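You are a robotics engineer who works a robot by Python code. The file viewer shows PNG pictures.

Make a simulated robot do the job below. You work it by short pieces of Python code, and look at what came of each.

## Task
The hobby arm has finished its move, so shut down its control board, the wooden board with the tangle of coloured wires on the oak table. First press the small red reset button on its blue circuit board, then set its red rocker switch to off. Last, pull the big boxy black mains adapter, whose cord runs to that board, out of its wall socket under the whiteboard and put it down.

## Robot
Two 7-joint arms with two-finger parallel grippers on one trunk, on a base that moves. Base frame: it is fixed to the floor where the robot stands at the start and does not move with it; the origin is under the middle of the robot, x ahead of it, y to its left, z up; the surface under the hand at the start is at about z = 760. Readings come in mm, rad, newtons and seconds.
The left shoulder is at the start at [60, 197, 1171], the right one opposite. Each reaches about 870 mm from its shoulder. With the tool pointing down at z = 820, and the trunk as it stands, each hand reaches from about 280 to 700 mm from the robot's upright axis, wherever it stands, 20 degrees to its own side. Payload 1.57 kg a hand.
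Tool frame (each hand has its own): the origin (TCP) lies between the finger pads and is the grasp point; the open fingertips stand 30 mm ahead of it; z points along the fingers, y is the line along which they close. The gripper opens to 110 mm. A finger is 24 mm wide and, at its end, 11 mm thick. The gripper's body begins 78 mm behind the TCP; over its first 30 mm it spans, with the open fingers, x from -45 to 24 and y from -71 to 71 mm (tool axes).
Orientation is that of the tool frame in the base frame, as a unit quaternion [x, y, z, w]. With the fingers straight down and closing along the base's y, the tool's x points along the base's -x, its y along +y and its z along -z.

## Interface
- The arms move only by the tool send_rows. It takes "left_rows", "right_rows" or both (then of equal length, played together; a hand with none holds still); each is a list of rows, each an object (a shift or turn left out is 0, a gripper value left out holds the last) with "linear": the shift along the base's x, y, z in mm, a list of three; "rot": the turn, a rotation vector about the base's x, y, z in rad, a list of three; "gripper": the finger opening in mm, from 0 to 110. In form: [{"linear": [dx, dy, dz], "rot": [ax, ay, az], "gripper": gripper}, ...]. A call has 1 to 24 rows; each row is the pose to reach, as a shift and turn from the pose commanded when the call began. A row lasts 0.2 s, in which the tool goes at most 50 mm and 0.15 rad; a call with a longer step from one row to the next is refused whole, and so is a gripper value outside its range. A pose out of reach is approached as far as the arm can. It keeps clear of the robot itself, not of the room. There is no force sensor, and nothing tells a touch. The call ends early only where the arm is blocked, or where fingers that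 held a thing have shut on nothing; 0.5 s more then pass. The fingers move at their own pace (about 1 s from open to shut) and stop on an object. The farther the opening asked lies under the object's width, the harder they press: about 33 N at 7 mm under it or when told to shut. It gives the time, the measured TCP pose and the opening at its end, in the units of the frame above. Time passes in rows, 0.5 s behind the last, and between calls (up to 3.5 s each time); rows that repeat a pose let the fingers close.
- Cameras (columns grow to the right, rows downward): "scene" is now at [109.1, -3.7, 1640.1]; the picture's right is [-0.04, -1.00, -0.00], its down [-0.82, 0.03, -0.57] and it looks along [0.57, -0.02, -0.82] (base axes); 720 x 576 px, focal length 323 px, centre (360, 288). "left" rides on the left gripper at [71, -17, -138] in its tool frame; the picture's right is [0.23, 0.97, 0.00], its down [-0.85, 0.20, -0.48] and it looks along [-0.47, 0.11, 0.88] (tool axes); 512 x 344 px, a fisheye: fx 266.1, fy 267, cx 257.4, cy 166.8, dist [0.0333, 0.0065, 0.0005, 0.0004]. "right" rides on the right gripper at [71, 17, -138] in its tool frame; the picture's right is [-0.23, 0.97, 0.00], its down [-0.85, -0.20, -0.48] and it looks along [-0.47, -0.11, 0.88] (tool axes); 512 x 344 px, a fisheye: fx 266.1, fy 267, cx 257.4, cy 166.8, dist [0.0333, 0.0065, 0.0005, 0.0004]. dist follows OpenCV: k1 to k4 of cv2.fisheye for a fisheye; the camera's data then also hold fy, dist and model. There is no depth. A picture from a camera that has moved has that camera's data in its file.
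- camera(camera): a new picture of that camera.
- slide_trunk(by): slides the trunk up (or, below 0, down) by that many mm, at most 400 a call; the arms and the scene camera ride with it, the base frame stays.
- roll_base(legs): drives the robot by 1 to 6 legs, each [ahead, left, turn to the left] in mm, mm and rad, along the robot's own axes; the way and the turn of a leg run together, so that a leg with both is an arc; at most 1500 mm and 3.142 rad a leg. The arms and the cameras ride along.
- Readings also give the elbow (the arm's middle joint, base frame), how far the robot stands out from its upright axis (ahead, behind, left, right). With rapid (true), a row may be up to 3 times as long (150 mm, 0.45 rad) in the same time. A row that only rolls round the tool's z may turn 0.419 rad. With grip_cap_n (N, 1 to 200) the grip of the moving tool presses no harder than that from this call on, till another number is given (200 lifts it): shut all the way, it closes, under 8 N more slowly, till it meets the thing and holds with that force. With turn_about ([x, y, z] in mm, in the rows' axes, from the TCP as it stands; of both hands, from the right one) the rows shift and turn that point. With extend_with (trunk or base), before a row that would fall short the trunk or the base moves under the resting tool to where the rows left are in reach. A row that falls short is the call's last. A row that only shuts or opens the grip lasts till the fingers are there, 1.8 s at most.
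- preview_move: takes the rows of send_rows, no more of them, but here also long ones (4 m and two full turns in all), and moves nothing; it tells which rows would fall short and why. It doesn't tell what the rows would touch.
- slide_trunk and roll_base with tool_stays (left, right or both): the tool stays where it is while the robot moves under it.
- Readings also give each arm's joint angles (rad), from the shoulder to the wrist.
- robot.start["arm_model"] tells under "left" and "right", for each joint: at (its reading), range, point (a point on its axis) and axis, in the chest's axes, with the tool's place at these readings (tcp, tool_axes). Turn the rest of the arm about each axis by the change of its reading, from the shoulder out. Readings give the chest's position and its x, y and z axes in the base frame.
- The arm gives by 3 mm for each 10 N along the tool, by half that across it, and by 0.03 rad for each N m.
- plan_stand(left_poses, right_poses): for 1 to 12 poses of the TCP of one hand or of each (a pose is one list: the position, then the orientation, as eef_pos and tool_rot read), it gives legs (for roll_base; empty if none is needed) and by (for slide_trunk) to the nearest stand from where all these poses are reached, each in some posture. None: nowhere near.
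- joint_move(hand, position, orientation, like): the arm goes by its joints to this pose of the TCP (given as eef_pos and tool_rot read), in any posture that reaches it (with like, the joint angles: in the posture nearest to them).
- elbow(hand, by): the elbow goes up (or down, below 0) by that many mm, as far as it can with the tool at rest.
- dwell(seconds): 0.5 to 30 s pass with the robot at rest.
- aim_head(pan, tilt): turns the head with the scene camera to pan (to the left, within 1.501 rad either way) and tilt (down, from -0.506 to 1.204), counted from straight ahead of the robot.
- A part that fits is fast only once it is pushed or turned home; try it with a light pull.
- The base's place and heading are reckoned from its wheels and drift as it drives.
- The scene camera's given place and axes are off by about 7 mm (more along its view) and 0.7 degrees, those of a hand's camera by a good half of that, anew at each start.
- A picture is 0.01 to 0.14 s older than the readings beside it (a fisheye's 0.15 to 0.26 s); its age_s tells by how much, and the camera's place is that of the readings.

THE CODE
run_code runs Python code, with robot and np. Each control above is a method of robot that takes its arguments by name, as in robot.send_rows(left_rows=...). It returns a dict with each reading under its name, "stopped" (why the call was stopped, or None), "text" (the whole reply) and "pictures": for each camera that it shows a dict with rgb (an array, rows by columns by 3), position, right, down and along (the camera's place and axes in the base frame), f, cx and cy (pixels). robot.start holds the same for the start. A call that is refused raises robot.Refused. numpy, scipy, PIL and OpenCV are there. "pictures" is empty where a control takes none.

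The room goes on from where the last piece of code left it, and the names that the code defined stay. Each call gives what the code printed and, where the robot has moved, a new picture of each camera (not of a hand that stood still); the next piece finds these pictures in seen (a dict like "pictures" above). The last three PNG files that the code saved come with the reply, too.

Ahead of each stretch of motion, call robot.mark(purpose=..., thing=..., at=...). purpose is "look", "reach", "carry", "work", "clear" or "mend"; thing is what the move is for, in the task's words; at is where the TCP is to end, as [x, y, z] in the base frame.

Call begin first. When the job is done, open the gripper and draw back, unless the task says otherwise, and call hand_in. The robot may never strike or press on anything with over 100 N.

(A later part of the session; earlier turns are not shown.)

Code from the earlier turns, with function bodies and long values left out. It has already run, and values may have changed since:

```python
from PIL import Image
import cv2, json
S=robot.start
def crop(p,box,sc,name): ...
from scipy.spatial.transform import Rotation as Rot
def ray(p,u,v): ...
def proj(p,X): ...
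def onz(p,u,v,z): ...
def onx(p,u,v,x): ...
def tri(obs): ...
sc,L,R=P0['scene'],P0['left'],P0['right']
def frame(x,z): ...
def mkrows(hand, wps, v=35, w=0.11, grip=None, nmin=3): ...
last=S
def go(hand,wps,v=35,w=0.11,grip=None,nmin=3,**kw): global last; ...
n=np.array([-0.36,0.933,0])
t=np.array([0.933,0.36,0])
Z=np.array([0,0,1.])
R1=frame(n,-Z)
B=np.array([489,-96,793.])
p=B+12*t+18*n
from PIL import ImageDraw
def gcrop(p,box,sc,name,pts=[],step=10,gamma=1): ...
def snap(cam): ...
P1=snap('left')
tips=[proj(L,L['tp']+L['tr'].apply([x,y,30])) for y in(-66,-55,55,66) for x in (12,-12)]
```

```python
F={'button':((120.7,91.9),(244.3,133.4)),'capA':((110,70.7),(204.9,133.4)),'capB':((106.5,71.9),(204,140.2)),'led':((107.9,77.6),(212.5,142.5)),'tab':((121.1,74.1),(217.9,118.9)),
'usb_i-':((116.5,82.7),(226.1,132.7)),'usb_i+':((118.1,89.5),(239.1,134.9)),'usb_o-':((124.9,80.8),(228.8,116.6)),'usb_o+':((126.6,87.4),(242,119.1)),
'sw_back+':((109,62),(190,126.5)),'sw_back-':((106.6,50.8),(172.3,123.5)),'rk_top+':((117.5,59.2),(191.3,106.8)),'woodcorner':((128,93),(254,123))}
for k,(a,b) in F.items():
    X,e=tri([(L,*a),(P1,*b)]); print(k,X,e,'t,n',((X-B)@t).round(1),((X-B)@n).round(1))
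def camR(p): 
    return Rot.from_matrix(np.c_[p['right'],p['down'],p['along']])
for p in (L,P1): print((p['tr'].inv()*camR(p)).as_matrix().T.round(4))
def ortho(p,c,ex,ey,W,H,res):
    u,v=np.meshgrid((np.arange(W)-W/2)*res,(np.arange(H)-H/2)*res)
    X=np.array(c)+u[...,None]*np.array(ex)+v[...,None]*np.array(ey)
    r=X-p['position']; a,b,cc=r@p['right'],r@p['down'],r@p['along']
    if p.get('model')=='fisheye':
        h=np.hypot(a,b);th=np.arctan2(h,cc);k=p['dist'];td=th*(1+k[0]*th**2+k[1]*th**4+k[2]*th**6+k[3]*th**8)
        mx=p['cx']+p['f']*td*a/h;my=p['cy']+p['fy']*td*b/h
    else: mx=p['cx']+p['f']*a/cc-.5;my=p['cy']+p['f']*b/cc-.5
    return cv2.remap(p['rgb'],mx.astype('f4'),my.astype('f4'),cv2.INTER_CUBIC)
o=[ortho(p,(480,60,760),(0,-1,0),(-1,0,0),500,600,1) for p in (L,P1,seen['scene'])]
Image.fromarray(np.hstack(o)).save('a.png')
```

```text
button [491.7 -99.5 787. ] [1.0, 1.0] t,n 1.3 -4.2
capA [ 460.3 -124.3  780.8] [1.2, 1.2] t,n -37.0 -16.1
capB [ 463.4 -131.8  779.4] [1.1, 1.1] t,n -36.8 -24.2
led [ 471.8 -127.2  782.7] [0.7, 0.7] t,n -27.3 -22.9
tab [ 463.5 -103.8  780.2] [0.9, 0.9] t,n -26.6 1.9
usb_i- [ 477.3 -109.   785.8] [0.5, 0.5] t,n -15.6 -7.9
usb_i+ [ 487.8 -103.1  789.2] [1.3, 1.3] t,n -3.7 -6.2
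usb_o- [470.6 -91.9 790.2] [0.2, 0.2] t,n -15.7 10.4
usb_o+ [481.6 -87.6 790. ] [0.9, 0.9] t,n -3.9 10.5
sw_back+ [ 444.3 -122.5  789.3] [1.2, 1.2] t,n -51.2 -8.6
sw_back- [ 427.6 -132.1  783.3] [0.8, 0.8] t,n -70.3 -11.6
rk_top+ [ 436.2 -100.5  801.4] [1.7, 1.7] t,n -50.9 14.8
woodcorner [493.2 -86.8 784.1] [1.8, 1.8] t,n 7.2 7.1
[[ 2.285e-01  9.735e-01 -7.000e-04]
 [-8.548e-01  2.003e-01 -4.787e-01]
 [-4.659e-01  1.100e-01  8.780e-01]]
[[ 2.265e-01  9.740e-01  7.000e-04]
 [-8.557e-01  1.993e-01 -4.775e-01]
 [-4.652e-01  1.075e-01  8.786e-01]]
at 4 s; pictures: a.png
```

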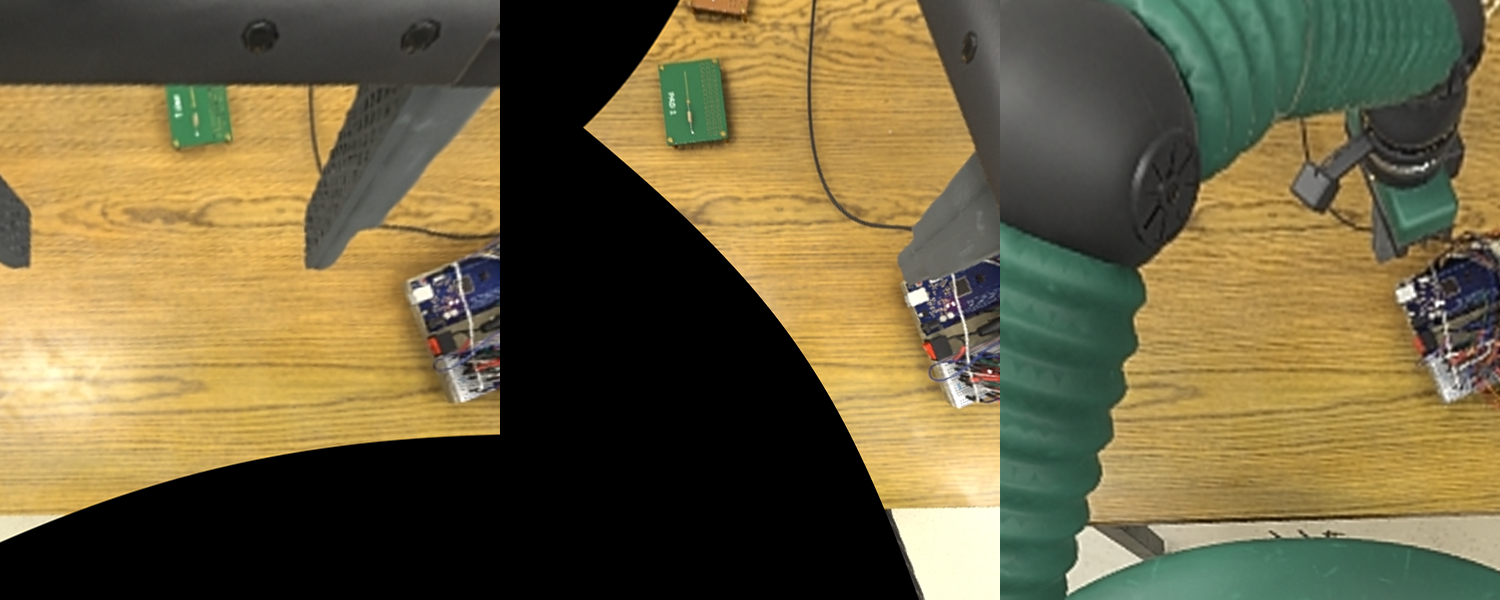

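```python
def tn(X): return np.array([(X-B)@t,(X-B)@n,X[2]]).round(1)
for z in (772,776,780,784):
    a,b=onz(P1,198.3,112.7,z),onz(P1,250.3,122.7,z); c=onz(P1,192.5,189.5,z)
    print(z,np.linalg.norm(a-b).round(1),np.linalg.norm(a-c).round(1),tn(a),tn(b),tn(c),'btn',tn(onz(P1,244.3,133.4,z+4)),'usb',[tn(onz(P1,*F[k][1],z+11)) for k in F if 'usb' in k])
Image.fromarray(np.hstack([ortho(p,B*[1,1,0]+[0,0,779]-35*t-35*n,t,-n,650,800,0.2) for p in (L,P1)])).save('a.png')
```

```text
772 53.3 93.2 [-47.1   1.5 772. ] [  6.2   2.7 772. ] [-41.6 -91.5 772. ] btn [  2.6  -8.4 776. ] usb [array([-15.2,  -8.9, 783. ]), array([ -2.3,  -8.3, 783. ]), array([-15.8,   7.9, 783. ]), array([ -2.9,   8.3, 783. ])]
776 52.4 91.7 [-46.5   2.9 776. ] [  6.    4.1 776. ] [-41.  -88.6 776. ] btn [  2.5  -6.8 780. ] usb [array([-15. ,  -7.3, 787. ]), array([ -2.3,  -6.7, 787. ]), array([-15.6,   9.2, 787. ]), array([ -3. ,   9.6, 787. ])]
780 51.6 90.2 [-45.8   4.3 780. ] [  5.8   5.5 780. ] [-40.5 -85.8 780. ] btn [  2.3  -5.2 784. ] usb [array([-14.9,  -5.6, 791. ]), array([ -2.4,  -5. , 791. ]), array([-15.5,  10.6, 791. ]), array([ -3.1,  11. , 791. ])]
784 50.7 88.7 [-45.2   5.7 784. ] [  5.6   6.9 784. ] [-39.9 -82.9 784. ] btn [  2.2  -3.6 788. ] usb [array([-14.8,  -4. , 795. ]), array([ -2.5,  -3.4, 795. ]), array([-15.3,  12. , 795. ]), array([ -3.1,  12.4, 795. ])]
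at 4 s; pictures: a.png
```

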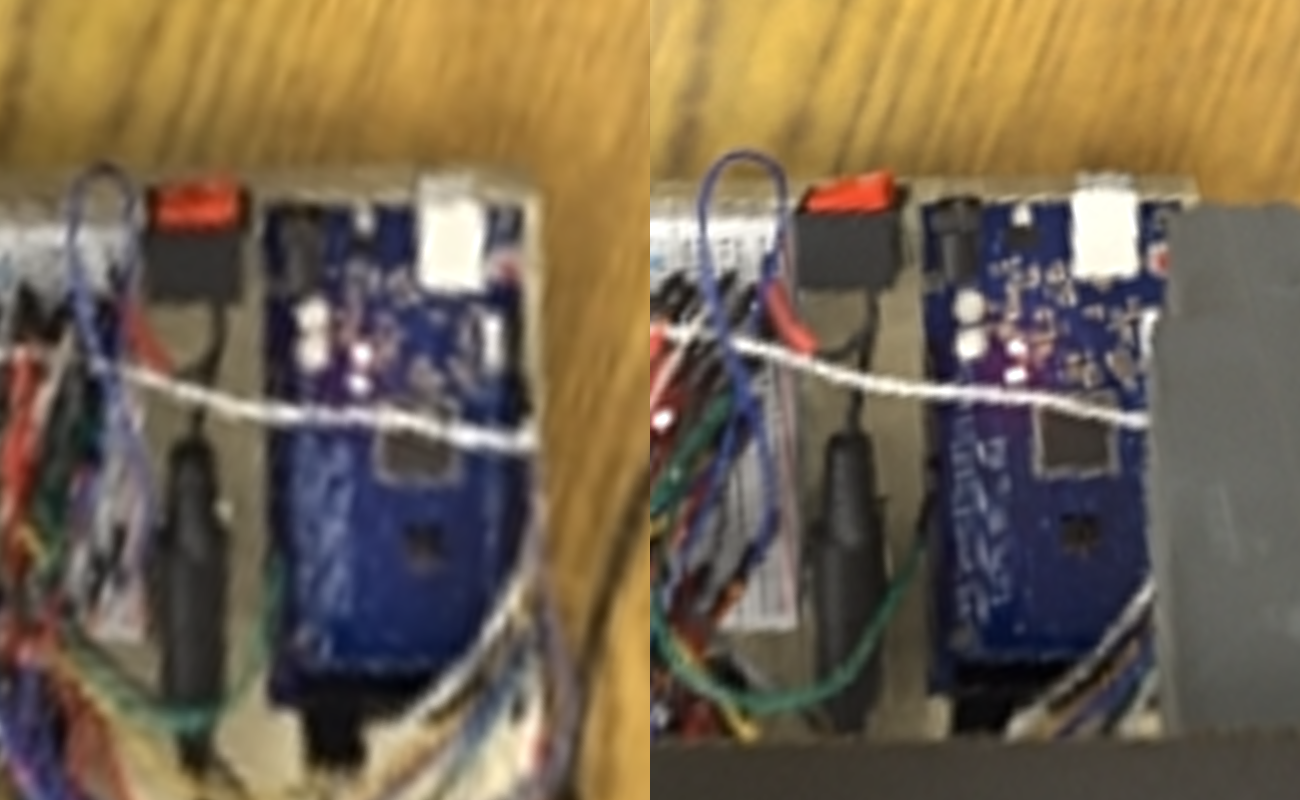

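```python
def toolcam(p):
    # camera in the tool frame, fixed mount
    q=dict(p); q['position']=CT.copy(); M=CR.as_matrix(); q['right'],q['down'],q['along']=M[:,0],M[:,1],M[:,2]; return q
CT=np.array([71.,-17.3,-138.5]); CR=Rot.concatenate([p['tr'].inv()*camR(p) for p in (L,P1)]).mean()
def grid(img,res,step=5):
    img=img.copy();H,W=img.shape[:2]
    for k in range(-40,41):
        x=int(W/2+k*step/res);y=int(H/2+k*step/res)
        if 0<=x<W: img[::(2 if k==0 else 5),x]=(0,255,255)
        if 0<=y<H: img[y,::(2 if k==0 else 5)]=(0,255,255)
    return img
o=[grid(ortho(toolcam(p),(12,y,30),(0,1,0),(0,0,-1),450,900,0.1),0.1)[350:] for p,y in ((L,-55),(P1,0),(L,55))]
Image.fromarray(np.hstack(o)).save('a.png')
o=[grid(ortho(toolcam(L),(0,y,30),(1,0,0),(0,0,-1),450,1100,0.1),0.1)[450:] for y in (-55,55)]
Image.fromarray(np.hstack(o)).save('b.png')
```

```text
at 4 s; pictures: a.png, b.png
```

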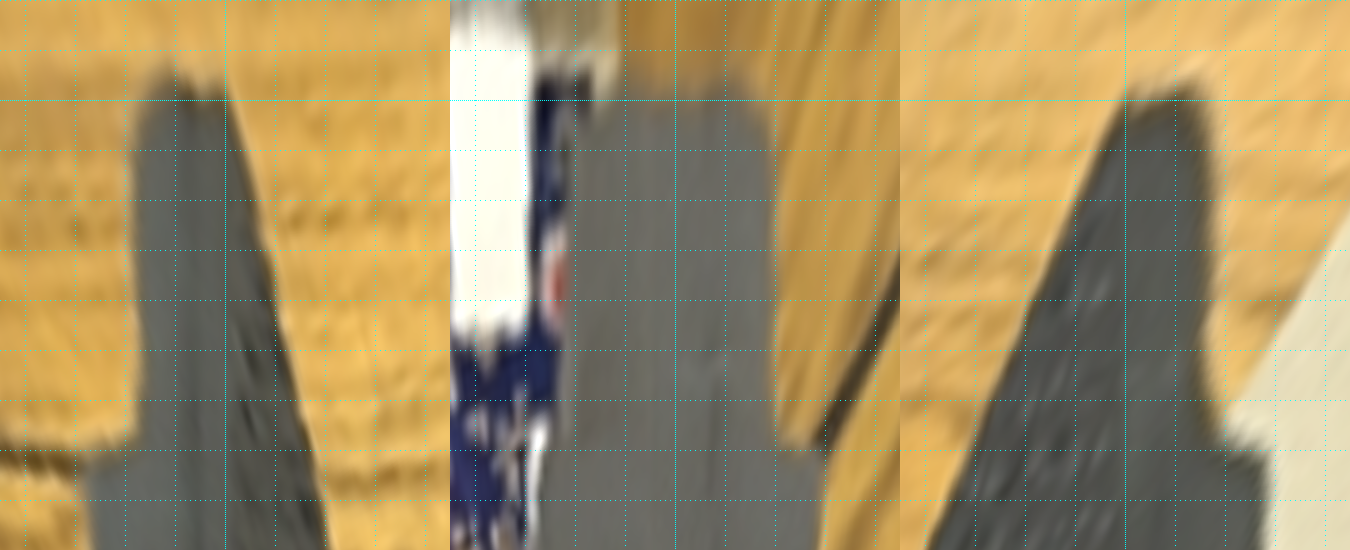

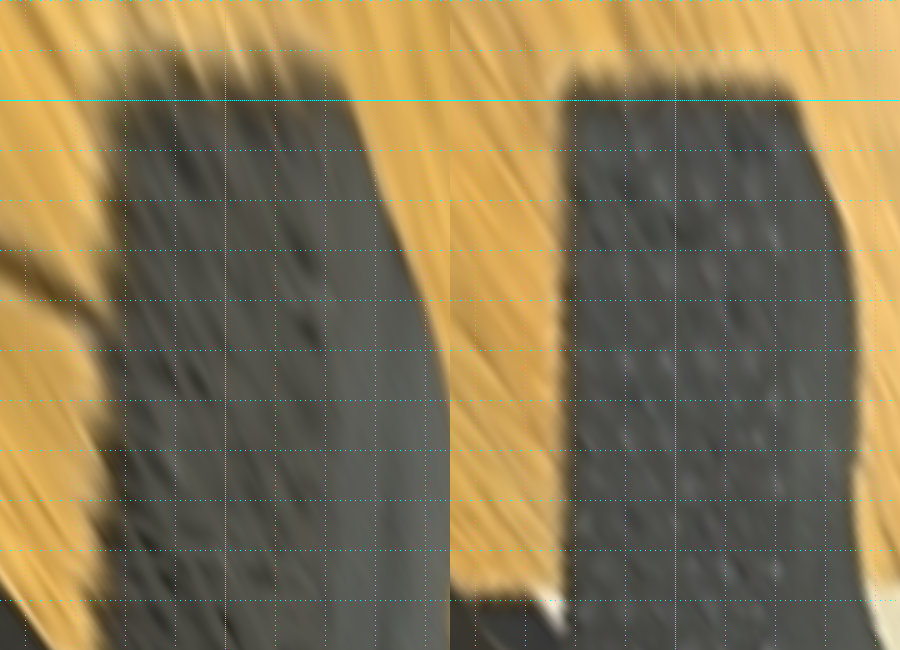

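```python
def TN(a,b,z): 
    p=B+a*t+b*n; p[2]=z; return p
robot.mark(purpose='reach',thing='small red reset button',at=[float(x) for x in TN(10,3,830)])
go('left',[(TN(10,3,830),R1)],v=16)
P2=snap('left')
gcrop(P2,(205,115,285,175),14,'a.png')
gcrop(P2,(135,95,215,165),14,'b.png')
print(P2['tr'].inv().apply(P2['position']-P2['tp']), P2['position'])
```

```text
stopped None | cmd [497.2 -89.6 830. ] meas [497.1, -90.0, 832.2] roterr [-0.004  0.001  0.007] open 0.0
[  71.55818965  -17.1402023  -137.54326213] [455.  -29.1 969.5]
at 6 s; pictures: scene, left, a.png, b.png
```

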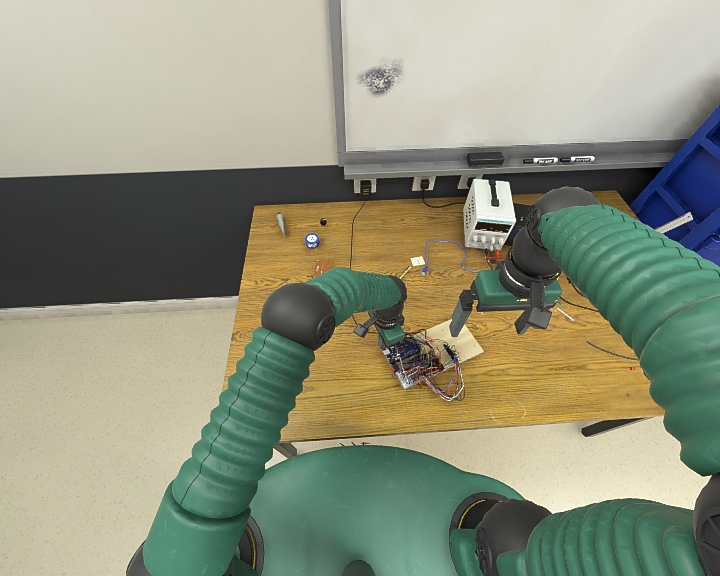

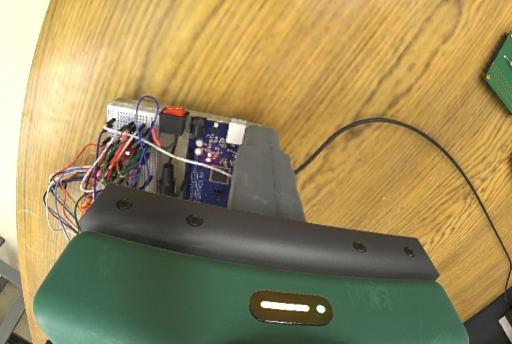

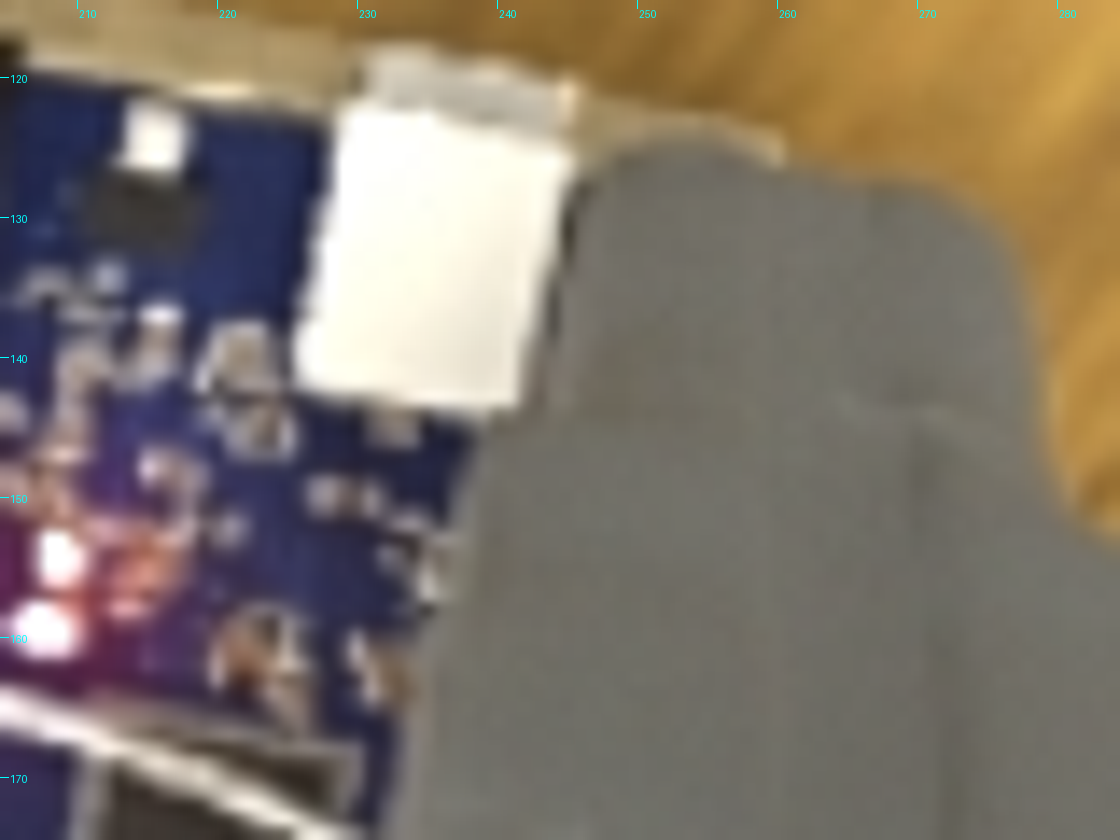

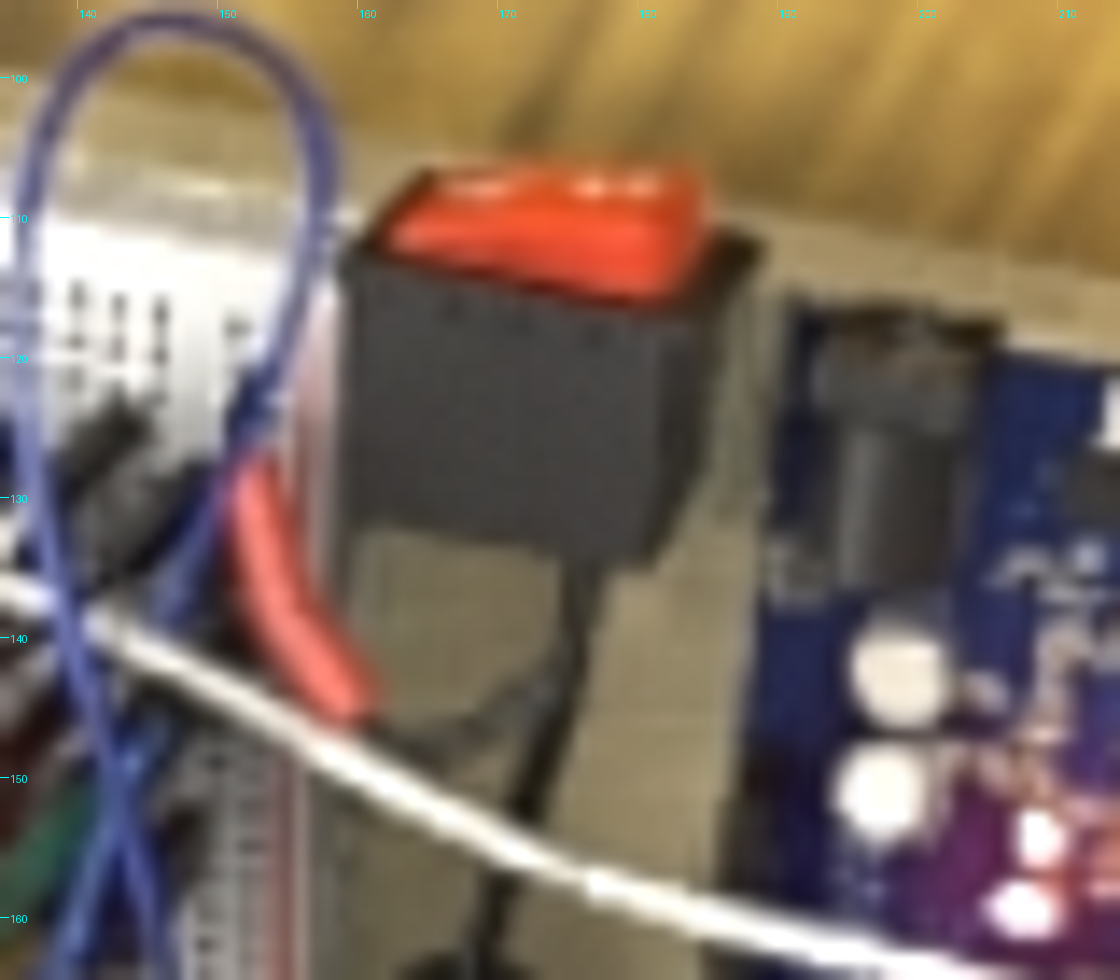

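```python
from scipy.optimize import least_squares
def gray(a):
    g=cv2.cvtColor(a,cv2.COLOR_RGB2GRAY).astype('f4'); return cv2.GaussianBlur(g,(0,0),1.0)-cv2.GaussianBlur(g,(0,0),8)
def woodmask(a):
    h=cv2.cvtColor(a,cv2.COLOR_RGB2HSV); return (h[...,0]>12)&(h[...,0]<28)&(h[...,1]>70)&(h[...,2]>50)
def tmatch(pa,pb,c=(520,0,760),W=700,H=600,thr=0.75,r=22,s=14):
    a,b=[ortho(p,c,(0,-1,0),(-1,0,0),W,H,1) for p in (pa,pb)]
    ma,mb=woodmask(a),woodmask(b);ga,gb=gray(a),gray(b);out=[]
    for y in range(r+s,H-r-s,20):
        for x in range(r+s,W-r-s,20):
            if ma[y-r:y+r,x-r:x+r].mean()<.97 or mb[y-r:y+r,x-r:x+r].mean()<.97: continue
            m=cv2.matchTemplate(gb[y-r-s:y+r+s,x-r-s:x+r+s],ga[y-r:y+r,x-r:x+r],cv2.TM_CCOEFF_NORMED)
            j,i=np.unravel_index(m.argmax(),m.shape)
            if m.max()<thr or min(i,j)==0 or max(i,j)==2*s: continue
            dx=i-s+.5*(m[j,i-1]-m[j,i+1])/(m[j,i-1]-2*m[j,i]+m[j,i+1]);dy=j-s+.5*(m[j-1,i]-m[j+1,i])/(m[j-1,i]-2*m[j,i]+m[j+1,i])
            Xa=np.array(c)+[-(y-H/2),-(x-W/2),0];Xb=Xa+[-dy,-dx,0]
            out.append((proj(pa,Xa),proj(pb,Xb)))
    return out
def adj(p,d):
    q=dict(p);r=Rot.from_rotvec(d[3:6]);q['position']=p['position']+d[:3]
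    for k in('right','down','along'): q[k]=r.apply(p[k])
    return q
def BA(views,M,feats,zs=5):
    def cams(x):
        out=[]
        for i,p in enumerate(views):
            Rc=camR(p); d=x[7+6*i:13+6*i]+np.r_[Rc.apply(x[1:4]),Rc.apply(x[4:7])]; out.append(adj(p,d))
        return out
    def res(x):
        C=cams(x);z=760+x[0];r=[[x[0]/zs],x[1:4]/[2,2,1.2],x[4:7]/.005]
        for i in range(len(views)): r+= [x[7+6*i:10+6*i]/.6,x[10+6*i:13+6*i]/.002]
        for (i,j),m in M.items():
            for a,b in m: r.append((proj(C[j],onz(C[i],*a,z))-b)/.5)
        for f in feats.values():
            X=tri([(C[i],*uv) for i,uv in f.items()])[0] if 0 else tri2([(C[i],*uv) for i,uv in f.items()])
            for i,uv in f.items(): r.append((proj(C[i],X)-uv)/.4)
        return np.concatenate(r)
    s=least_squares(res,np.zeros(7+6*len(views)),loss='soft_l1',x_scale=np.r_[1,np.tile([1,1,1,.003,.003,.003],len(views)+1)],max_nfev=25)
    print('table',760+s.x[0],'mount',s.x[1:7].round(4),'rms',np.sqrt(np.mean(s.fun**2)));print(s.x[7:].reshape(-1,6).round(4))
    return cams(s.x),s.x
def tri2(obs):
    A=np.zeros((3,3));b=np.zeros(3)
    for p,u,v in obs:
        o,d=ray(p,u,v);d=d/np.linalg.norm(d);M=np.eye(3)-np.outer(d,d);A+=M;b+=M@o
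    return np.linalg.solve(A,b)
V=[L,P1,P2]
M={(0,1):tmatch(L,P1),(0,2):tmatch(L,P2),(1,2):tmatch(P1,P2)[::2]};print({k:len(v) for k,v in M.items()})
F2={'capA':(198.8,142.7),'capB':(197.5,151.2),'led':(208.8,154.2),'tab':(215.5,124.3),'usb_i-':(225.4,142.2),'usb_i+':(241.3,144.5),'usb_o-':(228.7,121.8),'usb_o+':(245.2,124.8),'sw_back+':(180.3,135.2),'sw_back-':(159,131.8),'rk_top+':(182,109.8)}
feats={k:{0:F[k][0],1:F[k][1],2:F2[k]} for k in F2 if k[:2] not in('sw','rk')}
C,xs=BA(V,M,feats)
for k in F:
    obs=[(C[0],*F[k][0]),(C[1],*F[k][1])]+([(C[2],*F2[k])] if k in F2 else [])
    X,e=tri(obs);print(k,tn(X),e)
print('tip corners',[tn(P2['tp']+P2['tr'].apply([x,-10.5,30])) for x in(-12,12)])
print('seen edge',tn(onz(C[2],246.3,129,805)),tn(onz(C[2],261,126.4,802)))
```

```text
{(0, 1): 45, (0, 2): 32, (1, 2): 60}
table 753.4534590730747 mount [-0.549  -0.7372 -0.4182 -0.0051  0.0028  0.0015] rms 1.927690513221607
[[ 7.8000e-03 -1.0000e-01  1.7920e-01  1.9000e-03 -4.0000e-04  1.0000e-03]
 [ 8.9750e-01 -3.4110e-01 -2.3584e+00 -9.0000e-04 -3.0000e-04 -1.0000e-04]
 [-9.4560e-01  5.2530e-01  7.4380e-01  5.0000e-04  1.3000e-03 -9.0000e-04]]
button [  3.2  -6.8 780.6] [0.3, 0.3]
capA [-35.5 -17.9 776.3] [0.4, 0.3, 0.1]
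capB [-35.4 -25.6 776. ] [0.2, 0.3, 0.2]
led [-25.7 -25.  778. ] [0.3, 0.1, 0.3]
tab [-2.500e+01 -1.000e-01  7.747e+02] [0.2, 0.2, 0.2]
usb_i- [-14.  -10.2 780.5] [0.6, 0.2, 0.4]
usb_i+ [ -1.7  -8.9 782.6] [0.5, 0.5, 0.2]
usb_o- [-14.3   8.6 785.4] [1.0, 0.5, 0.5]
usb_o+ [ -2.2   8.1 783.8] [0.1, 0.2, 0.1]
sw_back+ [-49.9 -10.7 784.3] [0.4, 0.4, 0.4]
sw_back- [-69.1 -13.8 778.4] [0.2, 0.5, 0.7]
rk_top+ [-49.4  12.8 795.1] [1.5, 0.5, 1.2]
woodcorner [  9.4   4.1 776.4] [1.1, 1.1]
tip corners [array([-8.000e-01, -9.500e+00,  8.023e+02]), array([ -0.9,  14.5, 802.2])]
seen edge [ -1.7  13.2 805. ] [  7.6  16.1 802. ]
at 6 s; pictures: none, as the robot has not moved
```

```python
def prune(C,x,M,thr):
    return {(i,j):[(a,b) for a,b in m if np.linalg.norm(proj(C[j],onz(C[i],*a,760+x[0]))-b)<thr] for (i,j),m in M.items()}
for (i,j),m in M.items(): print((i,j),np.round([np.linalg.norm(proj(C[j],onz(C[i],*a,760+xs[0]))-b) for a,b in m],1))
M2=prune(C,xs,M,1.2)
C,xs=BA(V,M2,{k:v for k,v in feats.items() if 'usb' not in k})
for k in F:
    obs=[(C[0],*F[k][0]),(C[1],*F[k][1])]+([(C[2],*F2[k])] if k in F2 else [])
    X,e=tri(obs);print(k,tn(X),e)
um=lambda f:np.mean([f(k) for k in F if 'usb' in k],0)
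print('usb centre',tn(tri2([(C[0],*um(lambda k:F[k][0])),(C[1],*um(lambda k:F[k][1])),(C[2],*um(lambda k:F2[k]))])))
```

```text
(0, 1) [ 0.4  0.4  0.3  0.6  1.   0.   0.6  0.6  0.5  0.   0.1  0.1  0.8  0.1
  0.1  0.4  0.6  0.1  0.5  0.4  0.4  0.3  0.1  0.3  0.2  0.1  0.2  0.2
  0.1  0.1  0.1  0.8  0.1  0.4  0.4 14.5  0.1  0.2  0.2  4.5  0.1  0.3
  0.2  0.5  0.3]
(0, 2) [0.8 0.4 0.4 0.9 1.  0.1 1.2 0.3 0.2 0.2 0.2 0.6 0.3 0.6 0.8 0.1 1.2 0.1
 0.3 0.2 0.2 0.2 0.2 2.4 0.2 1.2 0.4 0.1 6.7 0.8 0.1 0.2]
(1, 2) [0.3 0.3 0.1 0.3 0.2 0.1 0.3 0.3 0.1 0.3 0.  0.5 0.1 0.1 0.1 0.2 0.3 0.1
 0.  0.  0.  0.  0.3 0.1 0.1 0.1 0.1 0.  0.2 0.2 0.1 0.2 0.2 0.2 0.2 0.1
 0.6 0.1 0.2 0.1 1.  0.  0.7 1.4 0.3 0.6 1.3 0.1 0.5 0.1 0.5 0.1 0.2 2.1
 0.6 0.1 0.5 0.5 0.2 0.1]
table 753.8986839310393 mount [-0.6026 -0.0677 -0.2708 -0.0041  0.003   0.0009] rms 0.5862668216993031
[[ 3.2100e-02 -4.6400e-02  1.5810e-01  1.2000e-03 -4.0000e-04  4.0000e-04]
 [ 8.9280e-01 -3.5270e-01 -2.2255e+00 -9.0000e-04 -3.0000e-04  1.0000e-04]
 [-1.1314e+00  4.3160e-01  8.1000e-01  7.0000e-04  8.0000e-04 -4.0000e-04]]
button [  3.3  -7.2 780.8] [0.3, 0.3]
capA [-35.3 -18.2 776.7] [0.4, 0.3, 0.1]
capB [-35.3 -25.9 776.4] [0.2, 0.3, 0.2]
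led [-25.6 -25.3 778.5] [0.4, 0.1, 0.3]
tab [-2.490e+01 -5.000e-01  7.751e+02] [0.1, 0.2, 0.2]
usb_i- [-13.9 -10.6 780.8] [0.7, 0.2, 0.4]
usb_i+ [ -1.6  -9.2 782.9] [0.5, 0.5, 0.1]
usb_o- [-14.2   8.2 785.6] [1.1, 0.5, 0.6]
usb_o+ [ -2.1   7.7 784. ] [0.2, 0.2, 0.2]
sw_back+ [-49.7 -11.  784.7] [0.3, 0.4, 0.4]
sw_back- [-69.  -14.2 778.7] [0.3, 0.5, 0.7]
rk_top+ [-49.3  12.5 795.5] [1.4, 0.5, 1.1]
woodcorner [  9.5   3.7 776.7] [1.0, 1.0]
usb centre [ -7.9  -1.5 781.9]
at 6 s; pictures: none, as the robot has not moved
```

```python
ZT=760+xs[0]
tipc=np.array([0,0,30.])
def tip_of(p):
    Rt=camR(p)*CR.inv(); return p['position']+Rt.apply(tipc-CT)
def track(ref,p):
    m=tmatch(ref,p,c=(470,0,ZT),W=400,H=440,thr=.8)
    X=[onz(ref,*a,ZT) for a,b in m]
    s=least_squares(lambda d:np.concatenate([proj(q,x)-b for q in [adj(p,d)] for x,(a,b) in zip(X,m)]),np.zeros(6),loss='cauchy',f_scale=.3,x_scale=[1,1,1,.003,.003,.003])
    return adj(p,s.x)
print('ref tip',tn(tip_of(C[2])))
robot.mark(purpose='work',thing='small red reset button',at=[float(x) for x in TN(11,1,806)])
go('left',[(TN(11,1,823),R1),(TN(11,1,811),R1)],v=6)
P3=snap('left');print(tn(P3['tp']),tn(tip_of(P3)),tn(tip_of(track(C[2],P3))))
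gcrop(P3,(195,115,285,180),12,'a.png')
```

```text
ref tip [  8.7   3.6 802.5]
stopped None | cmd [498.9 -91.1 811. ] meas [499.1, -92.8, 812.0] roterr [-0.004  0.001  0.007] open 0.0
[ 1.06e+01 -7.00e-01  8.12e+02] [1.020e+01 7.000e-01 7.822e+02] [  9.8   1.1 782. ]
at 7 s; pictures: scene, left, a.png
```

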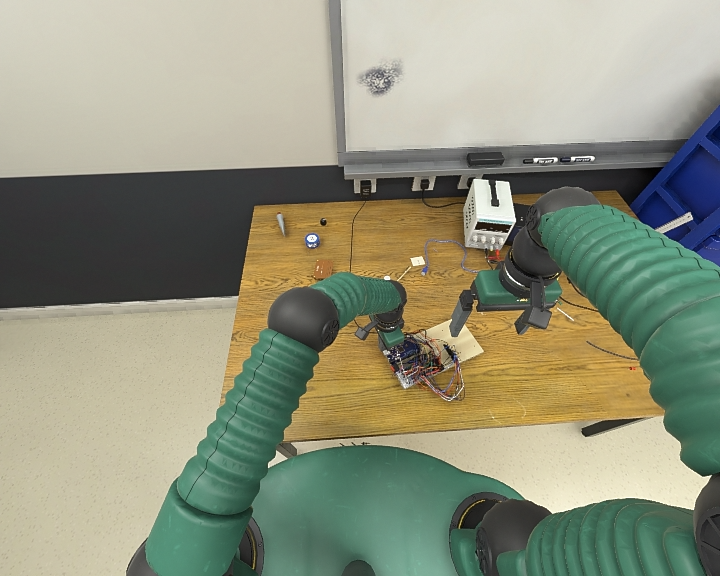

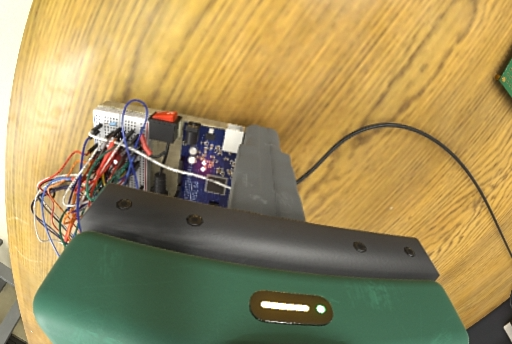

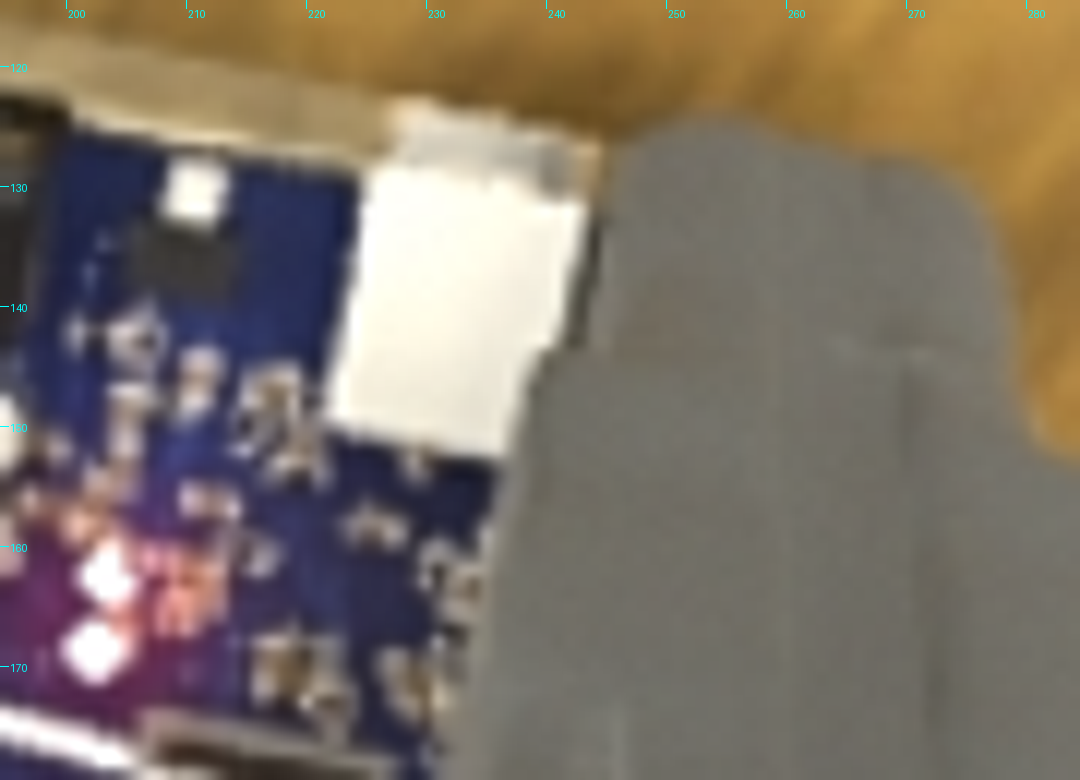

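```python
np.set_printoptions(suppress=True)
T3=track(C[2],P3)
go('left',[(TN(10.8,1,806),R1)],v=4,nmin=2)
P4=snap('left');T4=track(T3,P4);print(tn(P4['tp']),tn(tip_of(P4)),tn(tip_of(T4)))
gcrop(P4,(195,115,285,180),12,'a.png')
```

```text
stopped None | cmd [498.7 -91.2 806. ] meas [498.6, -91.7, 811.1] roterr [-0.007  0.     0.006] open 0.0
[ 10.5   0.6 811.1] [ 11.5   0.4 780.8] [  9.7   1.5 779.6]
at 8 s; pictures: scene, a.png
```

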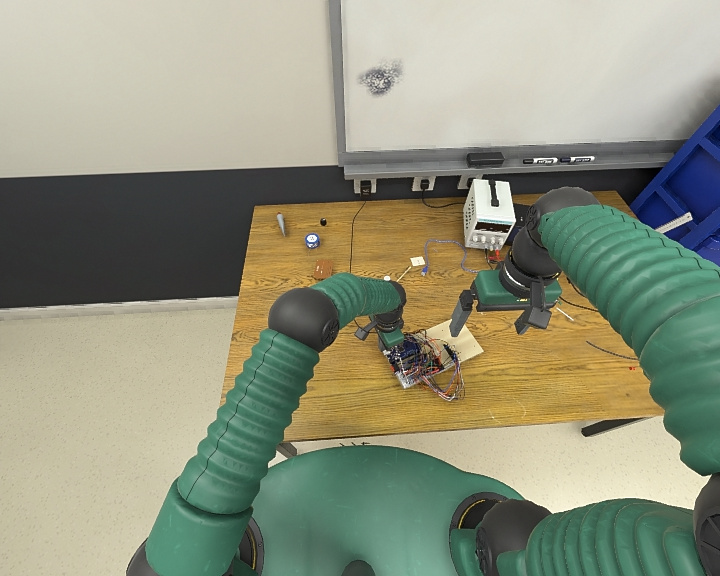

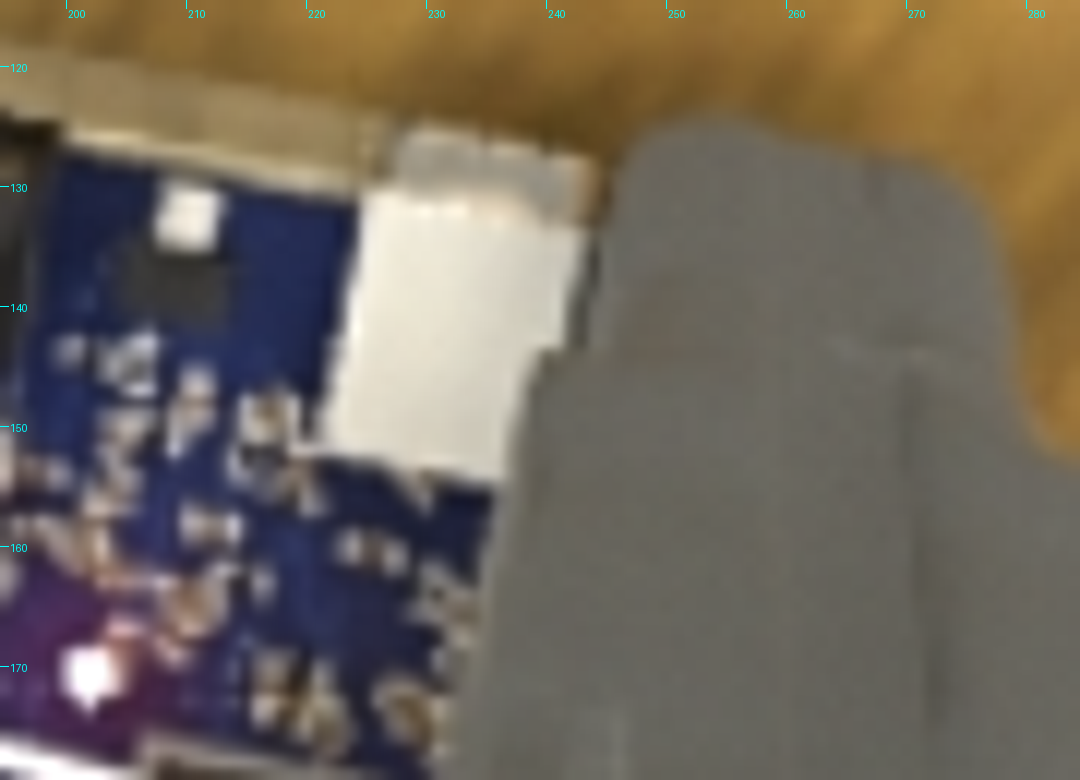

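```python
gcrop(P4,(135,100,215,160),14,'a.png',gamma=.6)
o=[grid(ortho(p,TN(-55,0,z),t,-n,600,500,0.1),0.1) for z in (784,772) for p in (C[1],T4)]
im=np.vstack([np.hstack(o[:2]),np.hstack(o[2:])]);Image.fromarray((255*(im/255.)**.6).astype('u1')).save('b.png')
Image.fromarray(P4['rgb']).resize((1024,688),Image.BICUBIC).save('c.png')
```

```text
at 8 s; pictures: a.png, b.png, c.png
```

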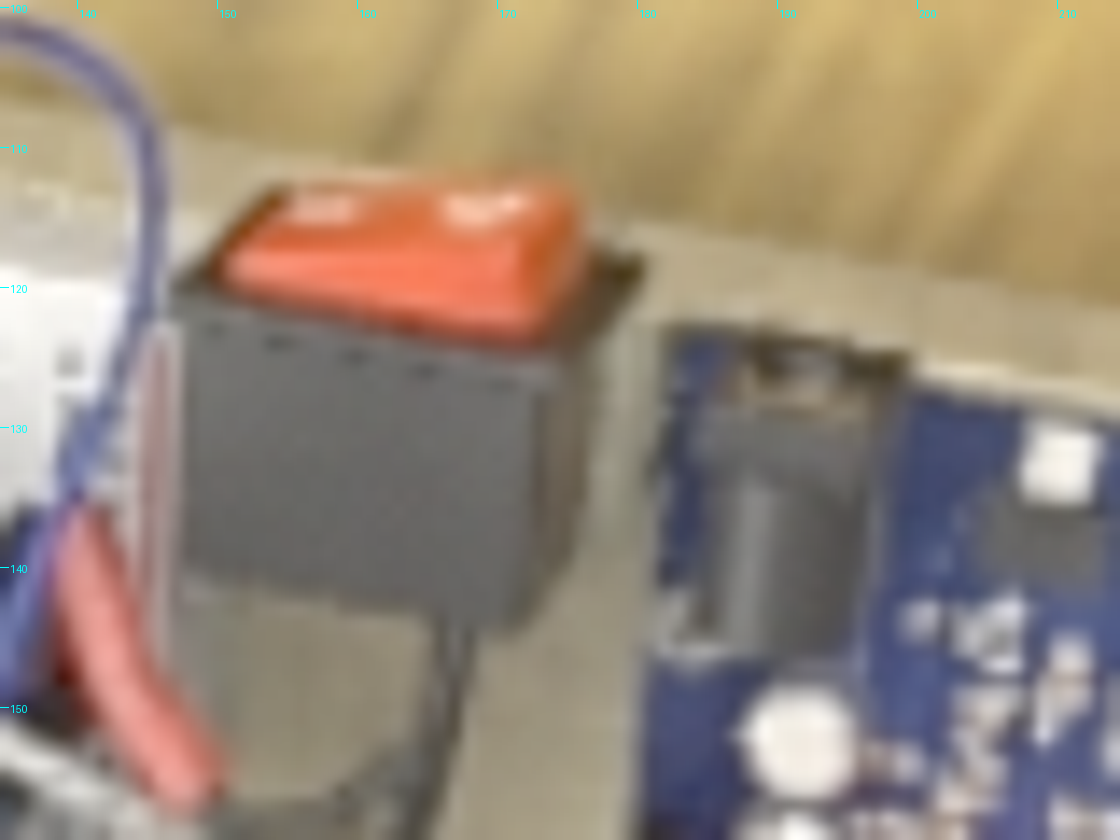

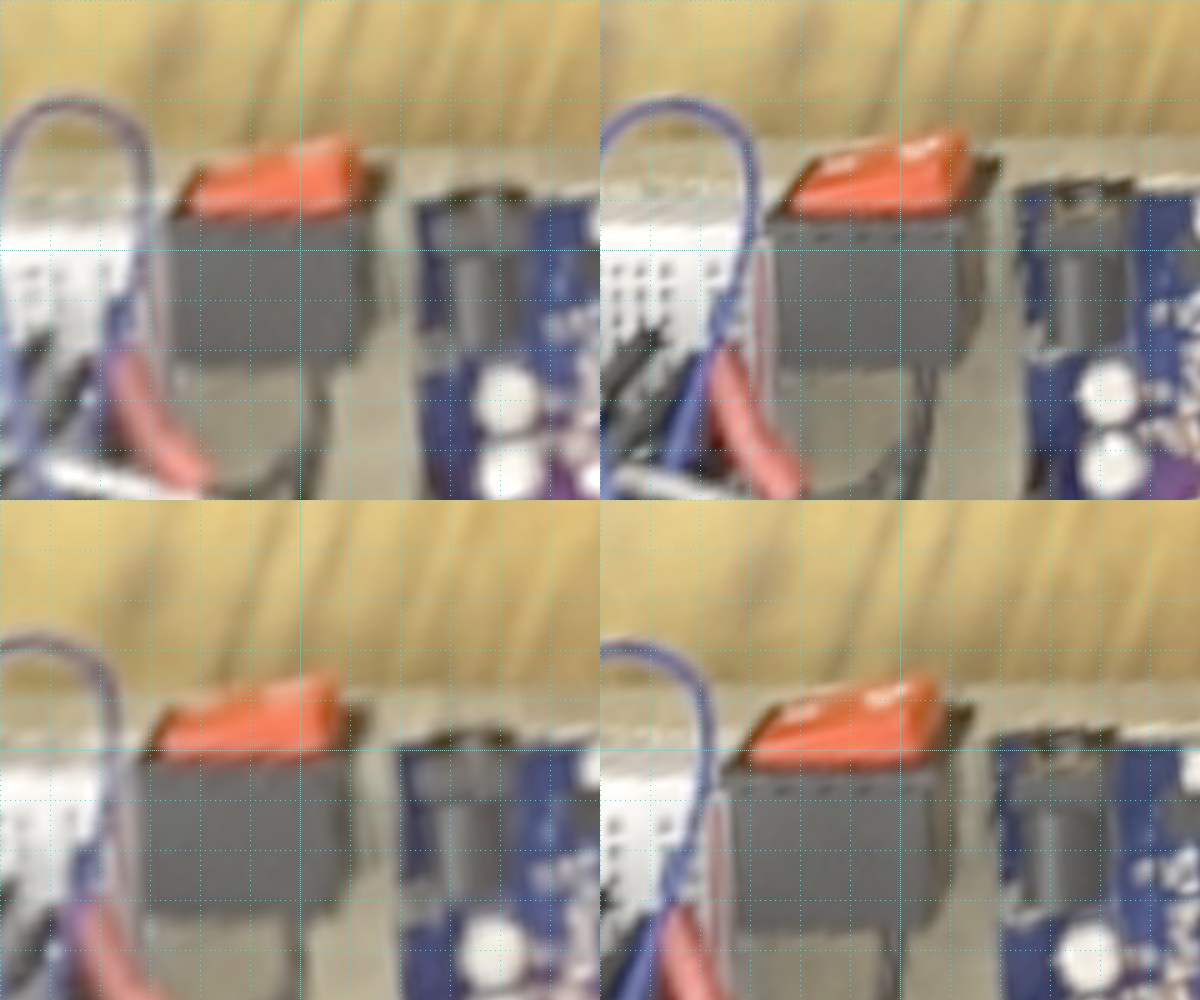

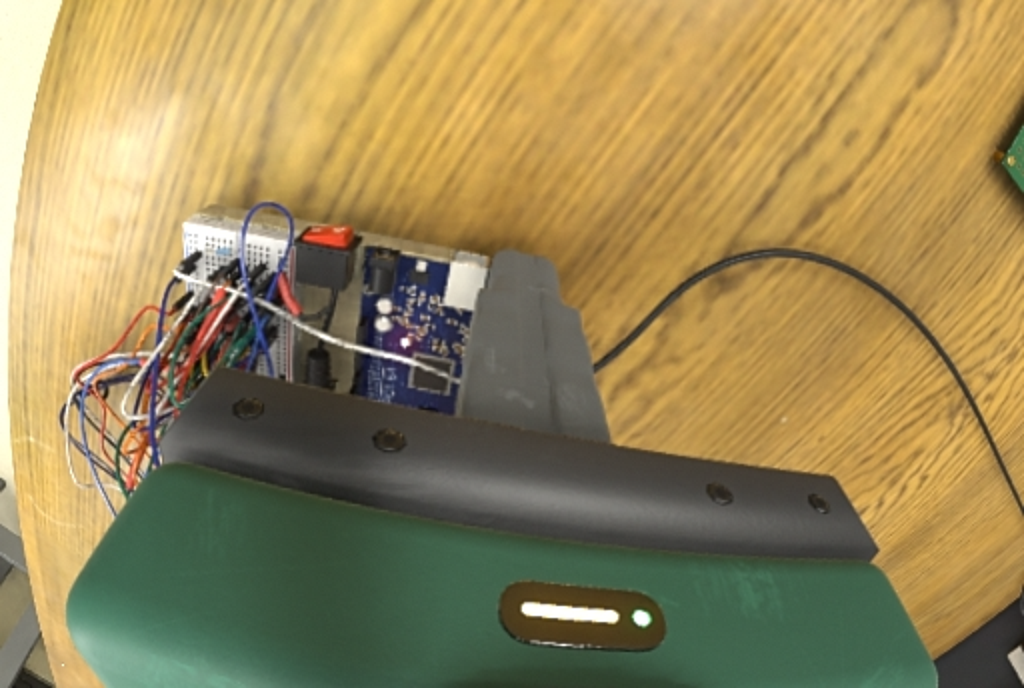

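```python
a=np.radians(10);xr=n*np.cos(a)-t*np.sin(a);b=np.radians(12)
R2=frame(xr,-Z*np.cos(b)-xr*np.sin(b))
cor=np.array([-12,-9.5,30.])
def atcorner(a,b,z): return TN(a+1.0,b,z-1)-R2.apply(cor)
pre=atcorner(-54.5,14,774.5);print(tn(pre))
robot.mark(purpose='reach',thing='red rocker switch',at=[float(x) for x in pre])
Rm=Rot.from_rotvec((R2*R1.inv()).as_rotvec()*.3)*R1
go('left',[(TN(11.5,2,824),R1),(TN(6,24,828),Rm),(atcorner(-42,18,786),R2),(pre,R2)],v=13)
P5=snap('left');T5=track(T4,P5);print(tn(P5['tp']),tn(tip_of(P5)),tn(tip_of(T5)))
def tool_pt(p,x): return p['position']+(camR(p)*CR.inv()).apply(np.array(x)-CT)
print('corner',tn(tool_pt(T5,cor)))
gcrop(P5,(195,115,325,205),9,'a.png',[proj(toolcam(P5),cor),proj(T5,TN(-51.5,7.5,782)),proj(T5,TN(-68,3,784))])
```

```text
[-47.3  33.4 800.3]
stopped None | cmd [432.9 -81.9 800.3] meas [433.1, -83.0, 802.9] roterr [-0.002 -0.003  0.005] open 0.0
[-47.5  32.3 802.9] [-47.3  28.1 773.4] [-47.   28.9 772.6]
corner [-54.3  15.7 775. ]
at 10 s; pictures: scene, left, a.png
```

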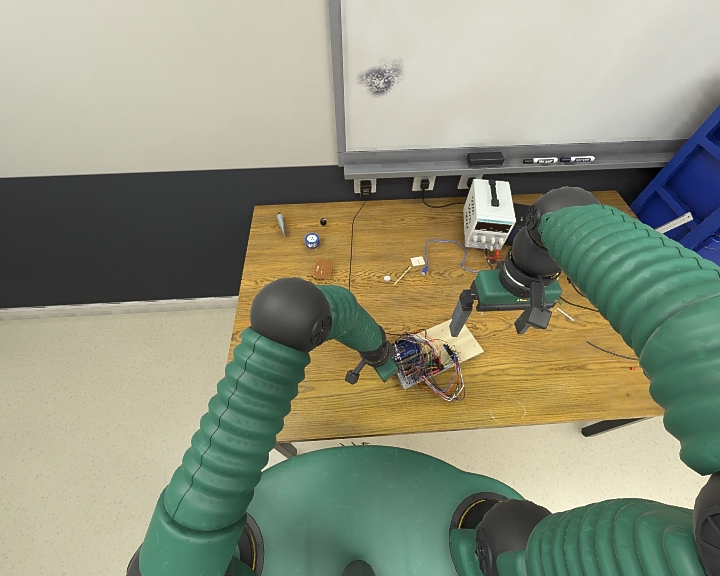

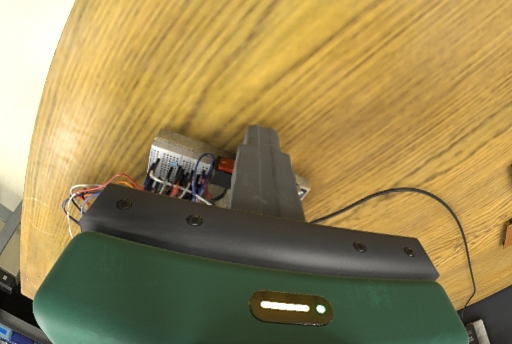

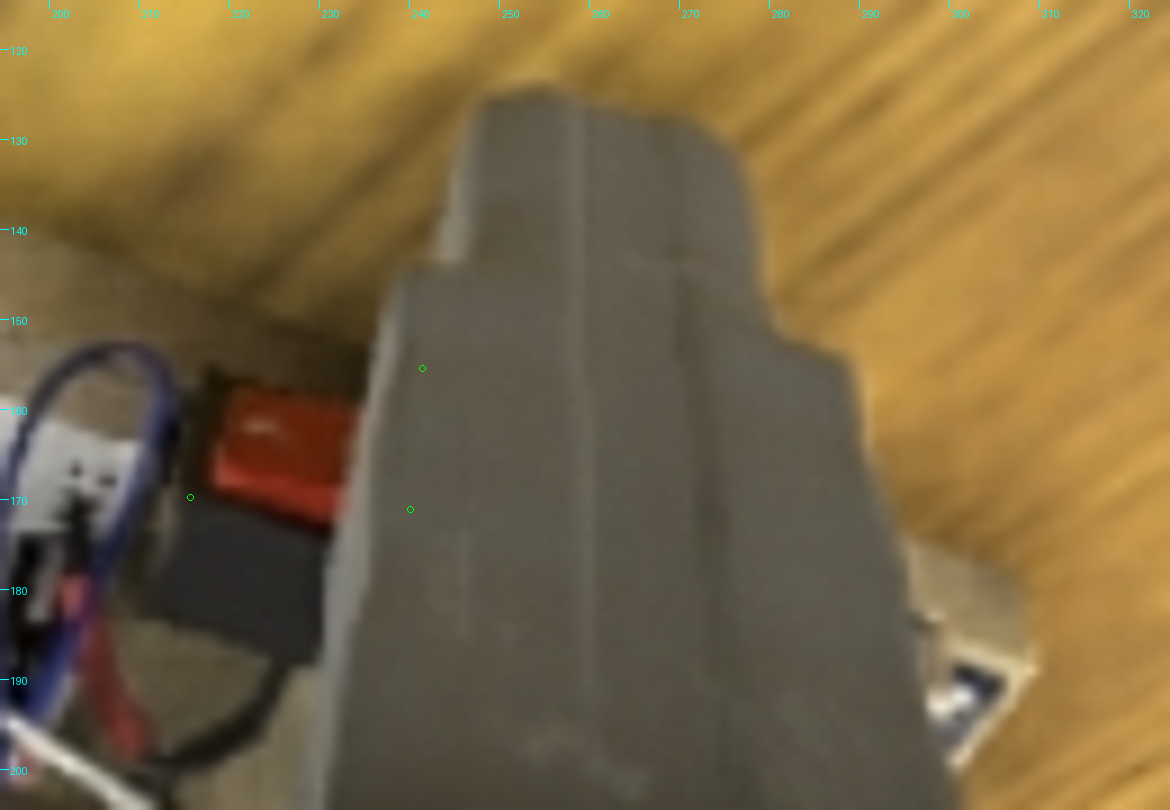

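```python
p=atcorner(-55,2.5,774.5)
robot.mark(purpose='work',thing='red rocker switch',at=[float(x) for x in p])
go('left',[(p,R2)],v=4)
P6=snap('left');T6=track(T5,P6)
print('corner',tn(tool_pt(T6,cor)))
gcrop(P6,(195,115,325,205),9,'a.png',[proj(toolcam(P6),cor),proj(T6,TN(-51.5,7.5,782)),proj(T6,TN(-68,3,784))])
```

```text
stopped None | cmd [436.6 -92.8 800.3] meas [435.5, -91.7, 801.7] roterr [ 0.002 -0.001  0.003] open 0.0
corner [-55.7   6.8 773.9]
at 11 s; pictures: scene, left, a.png
```

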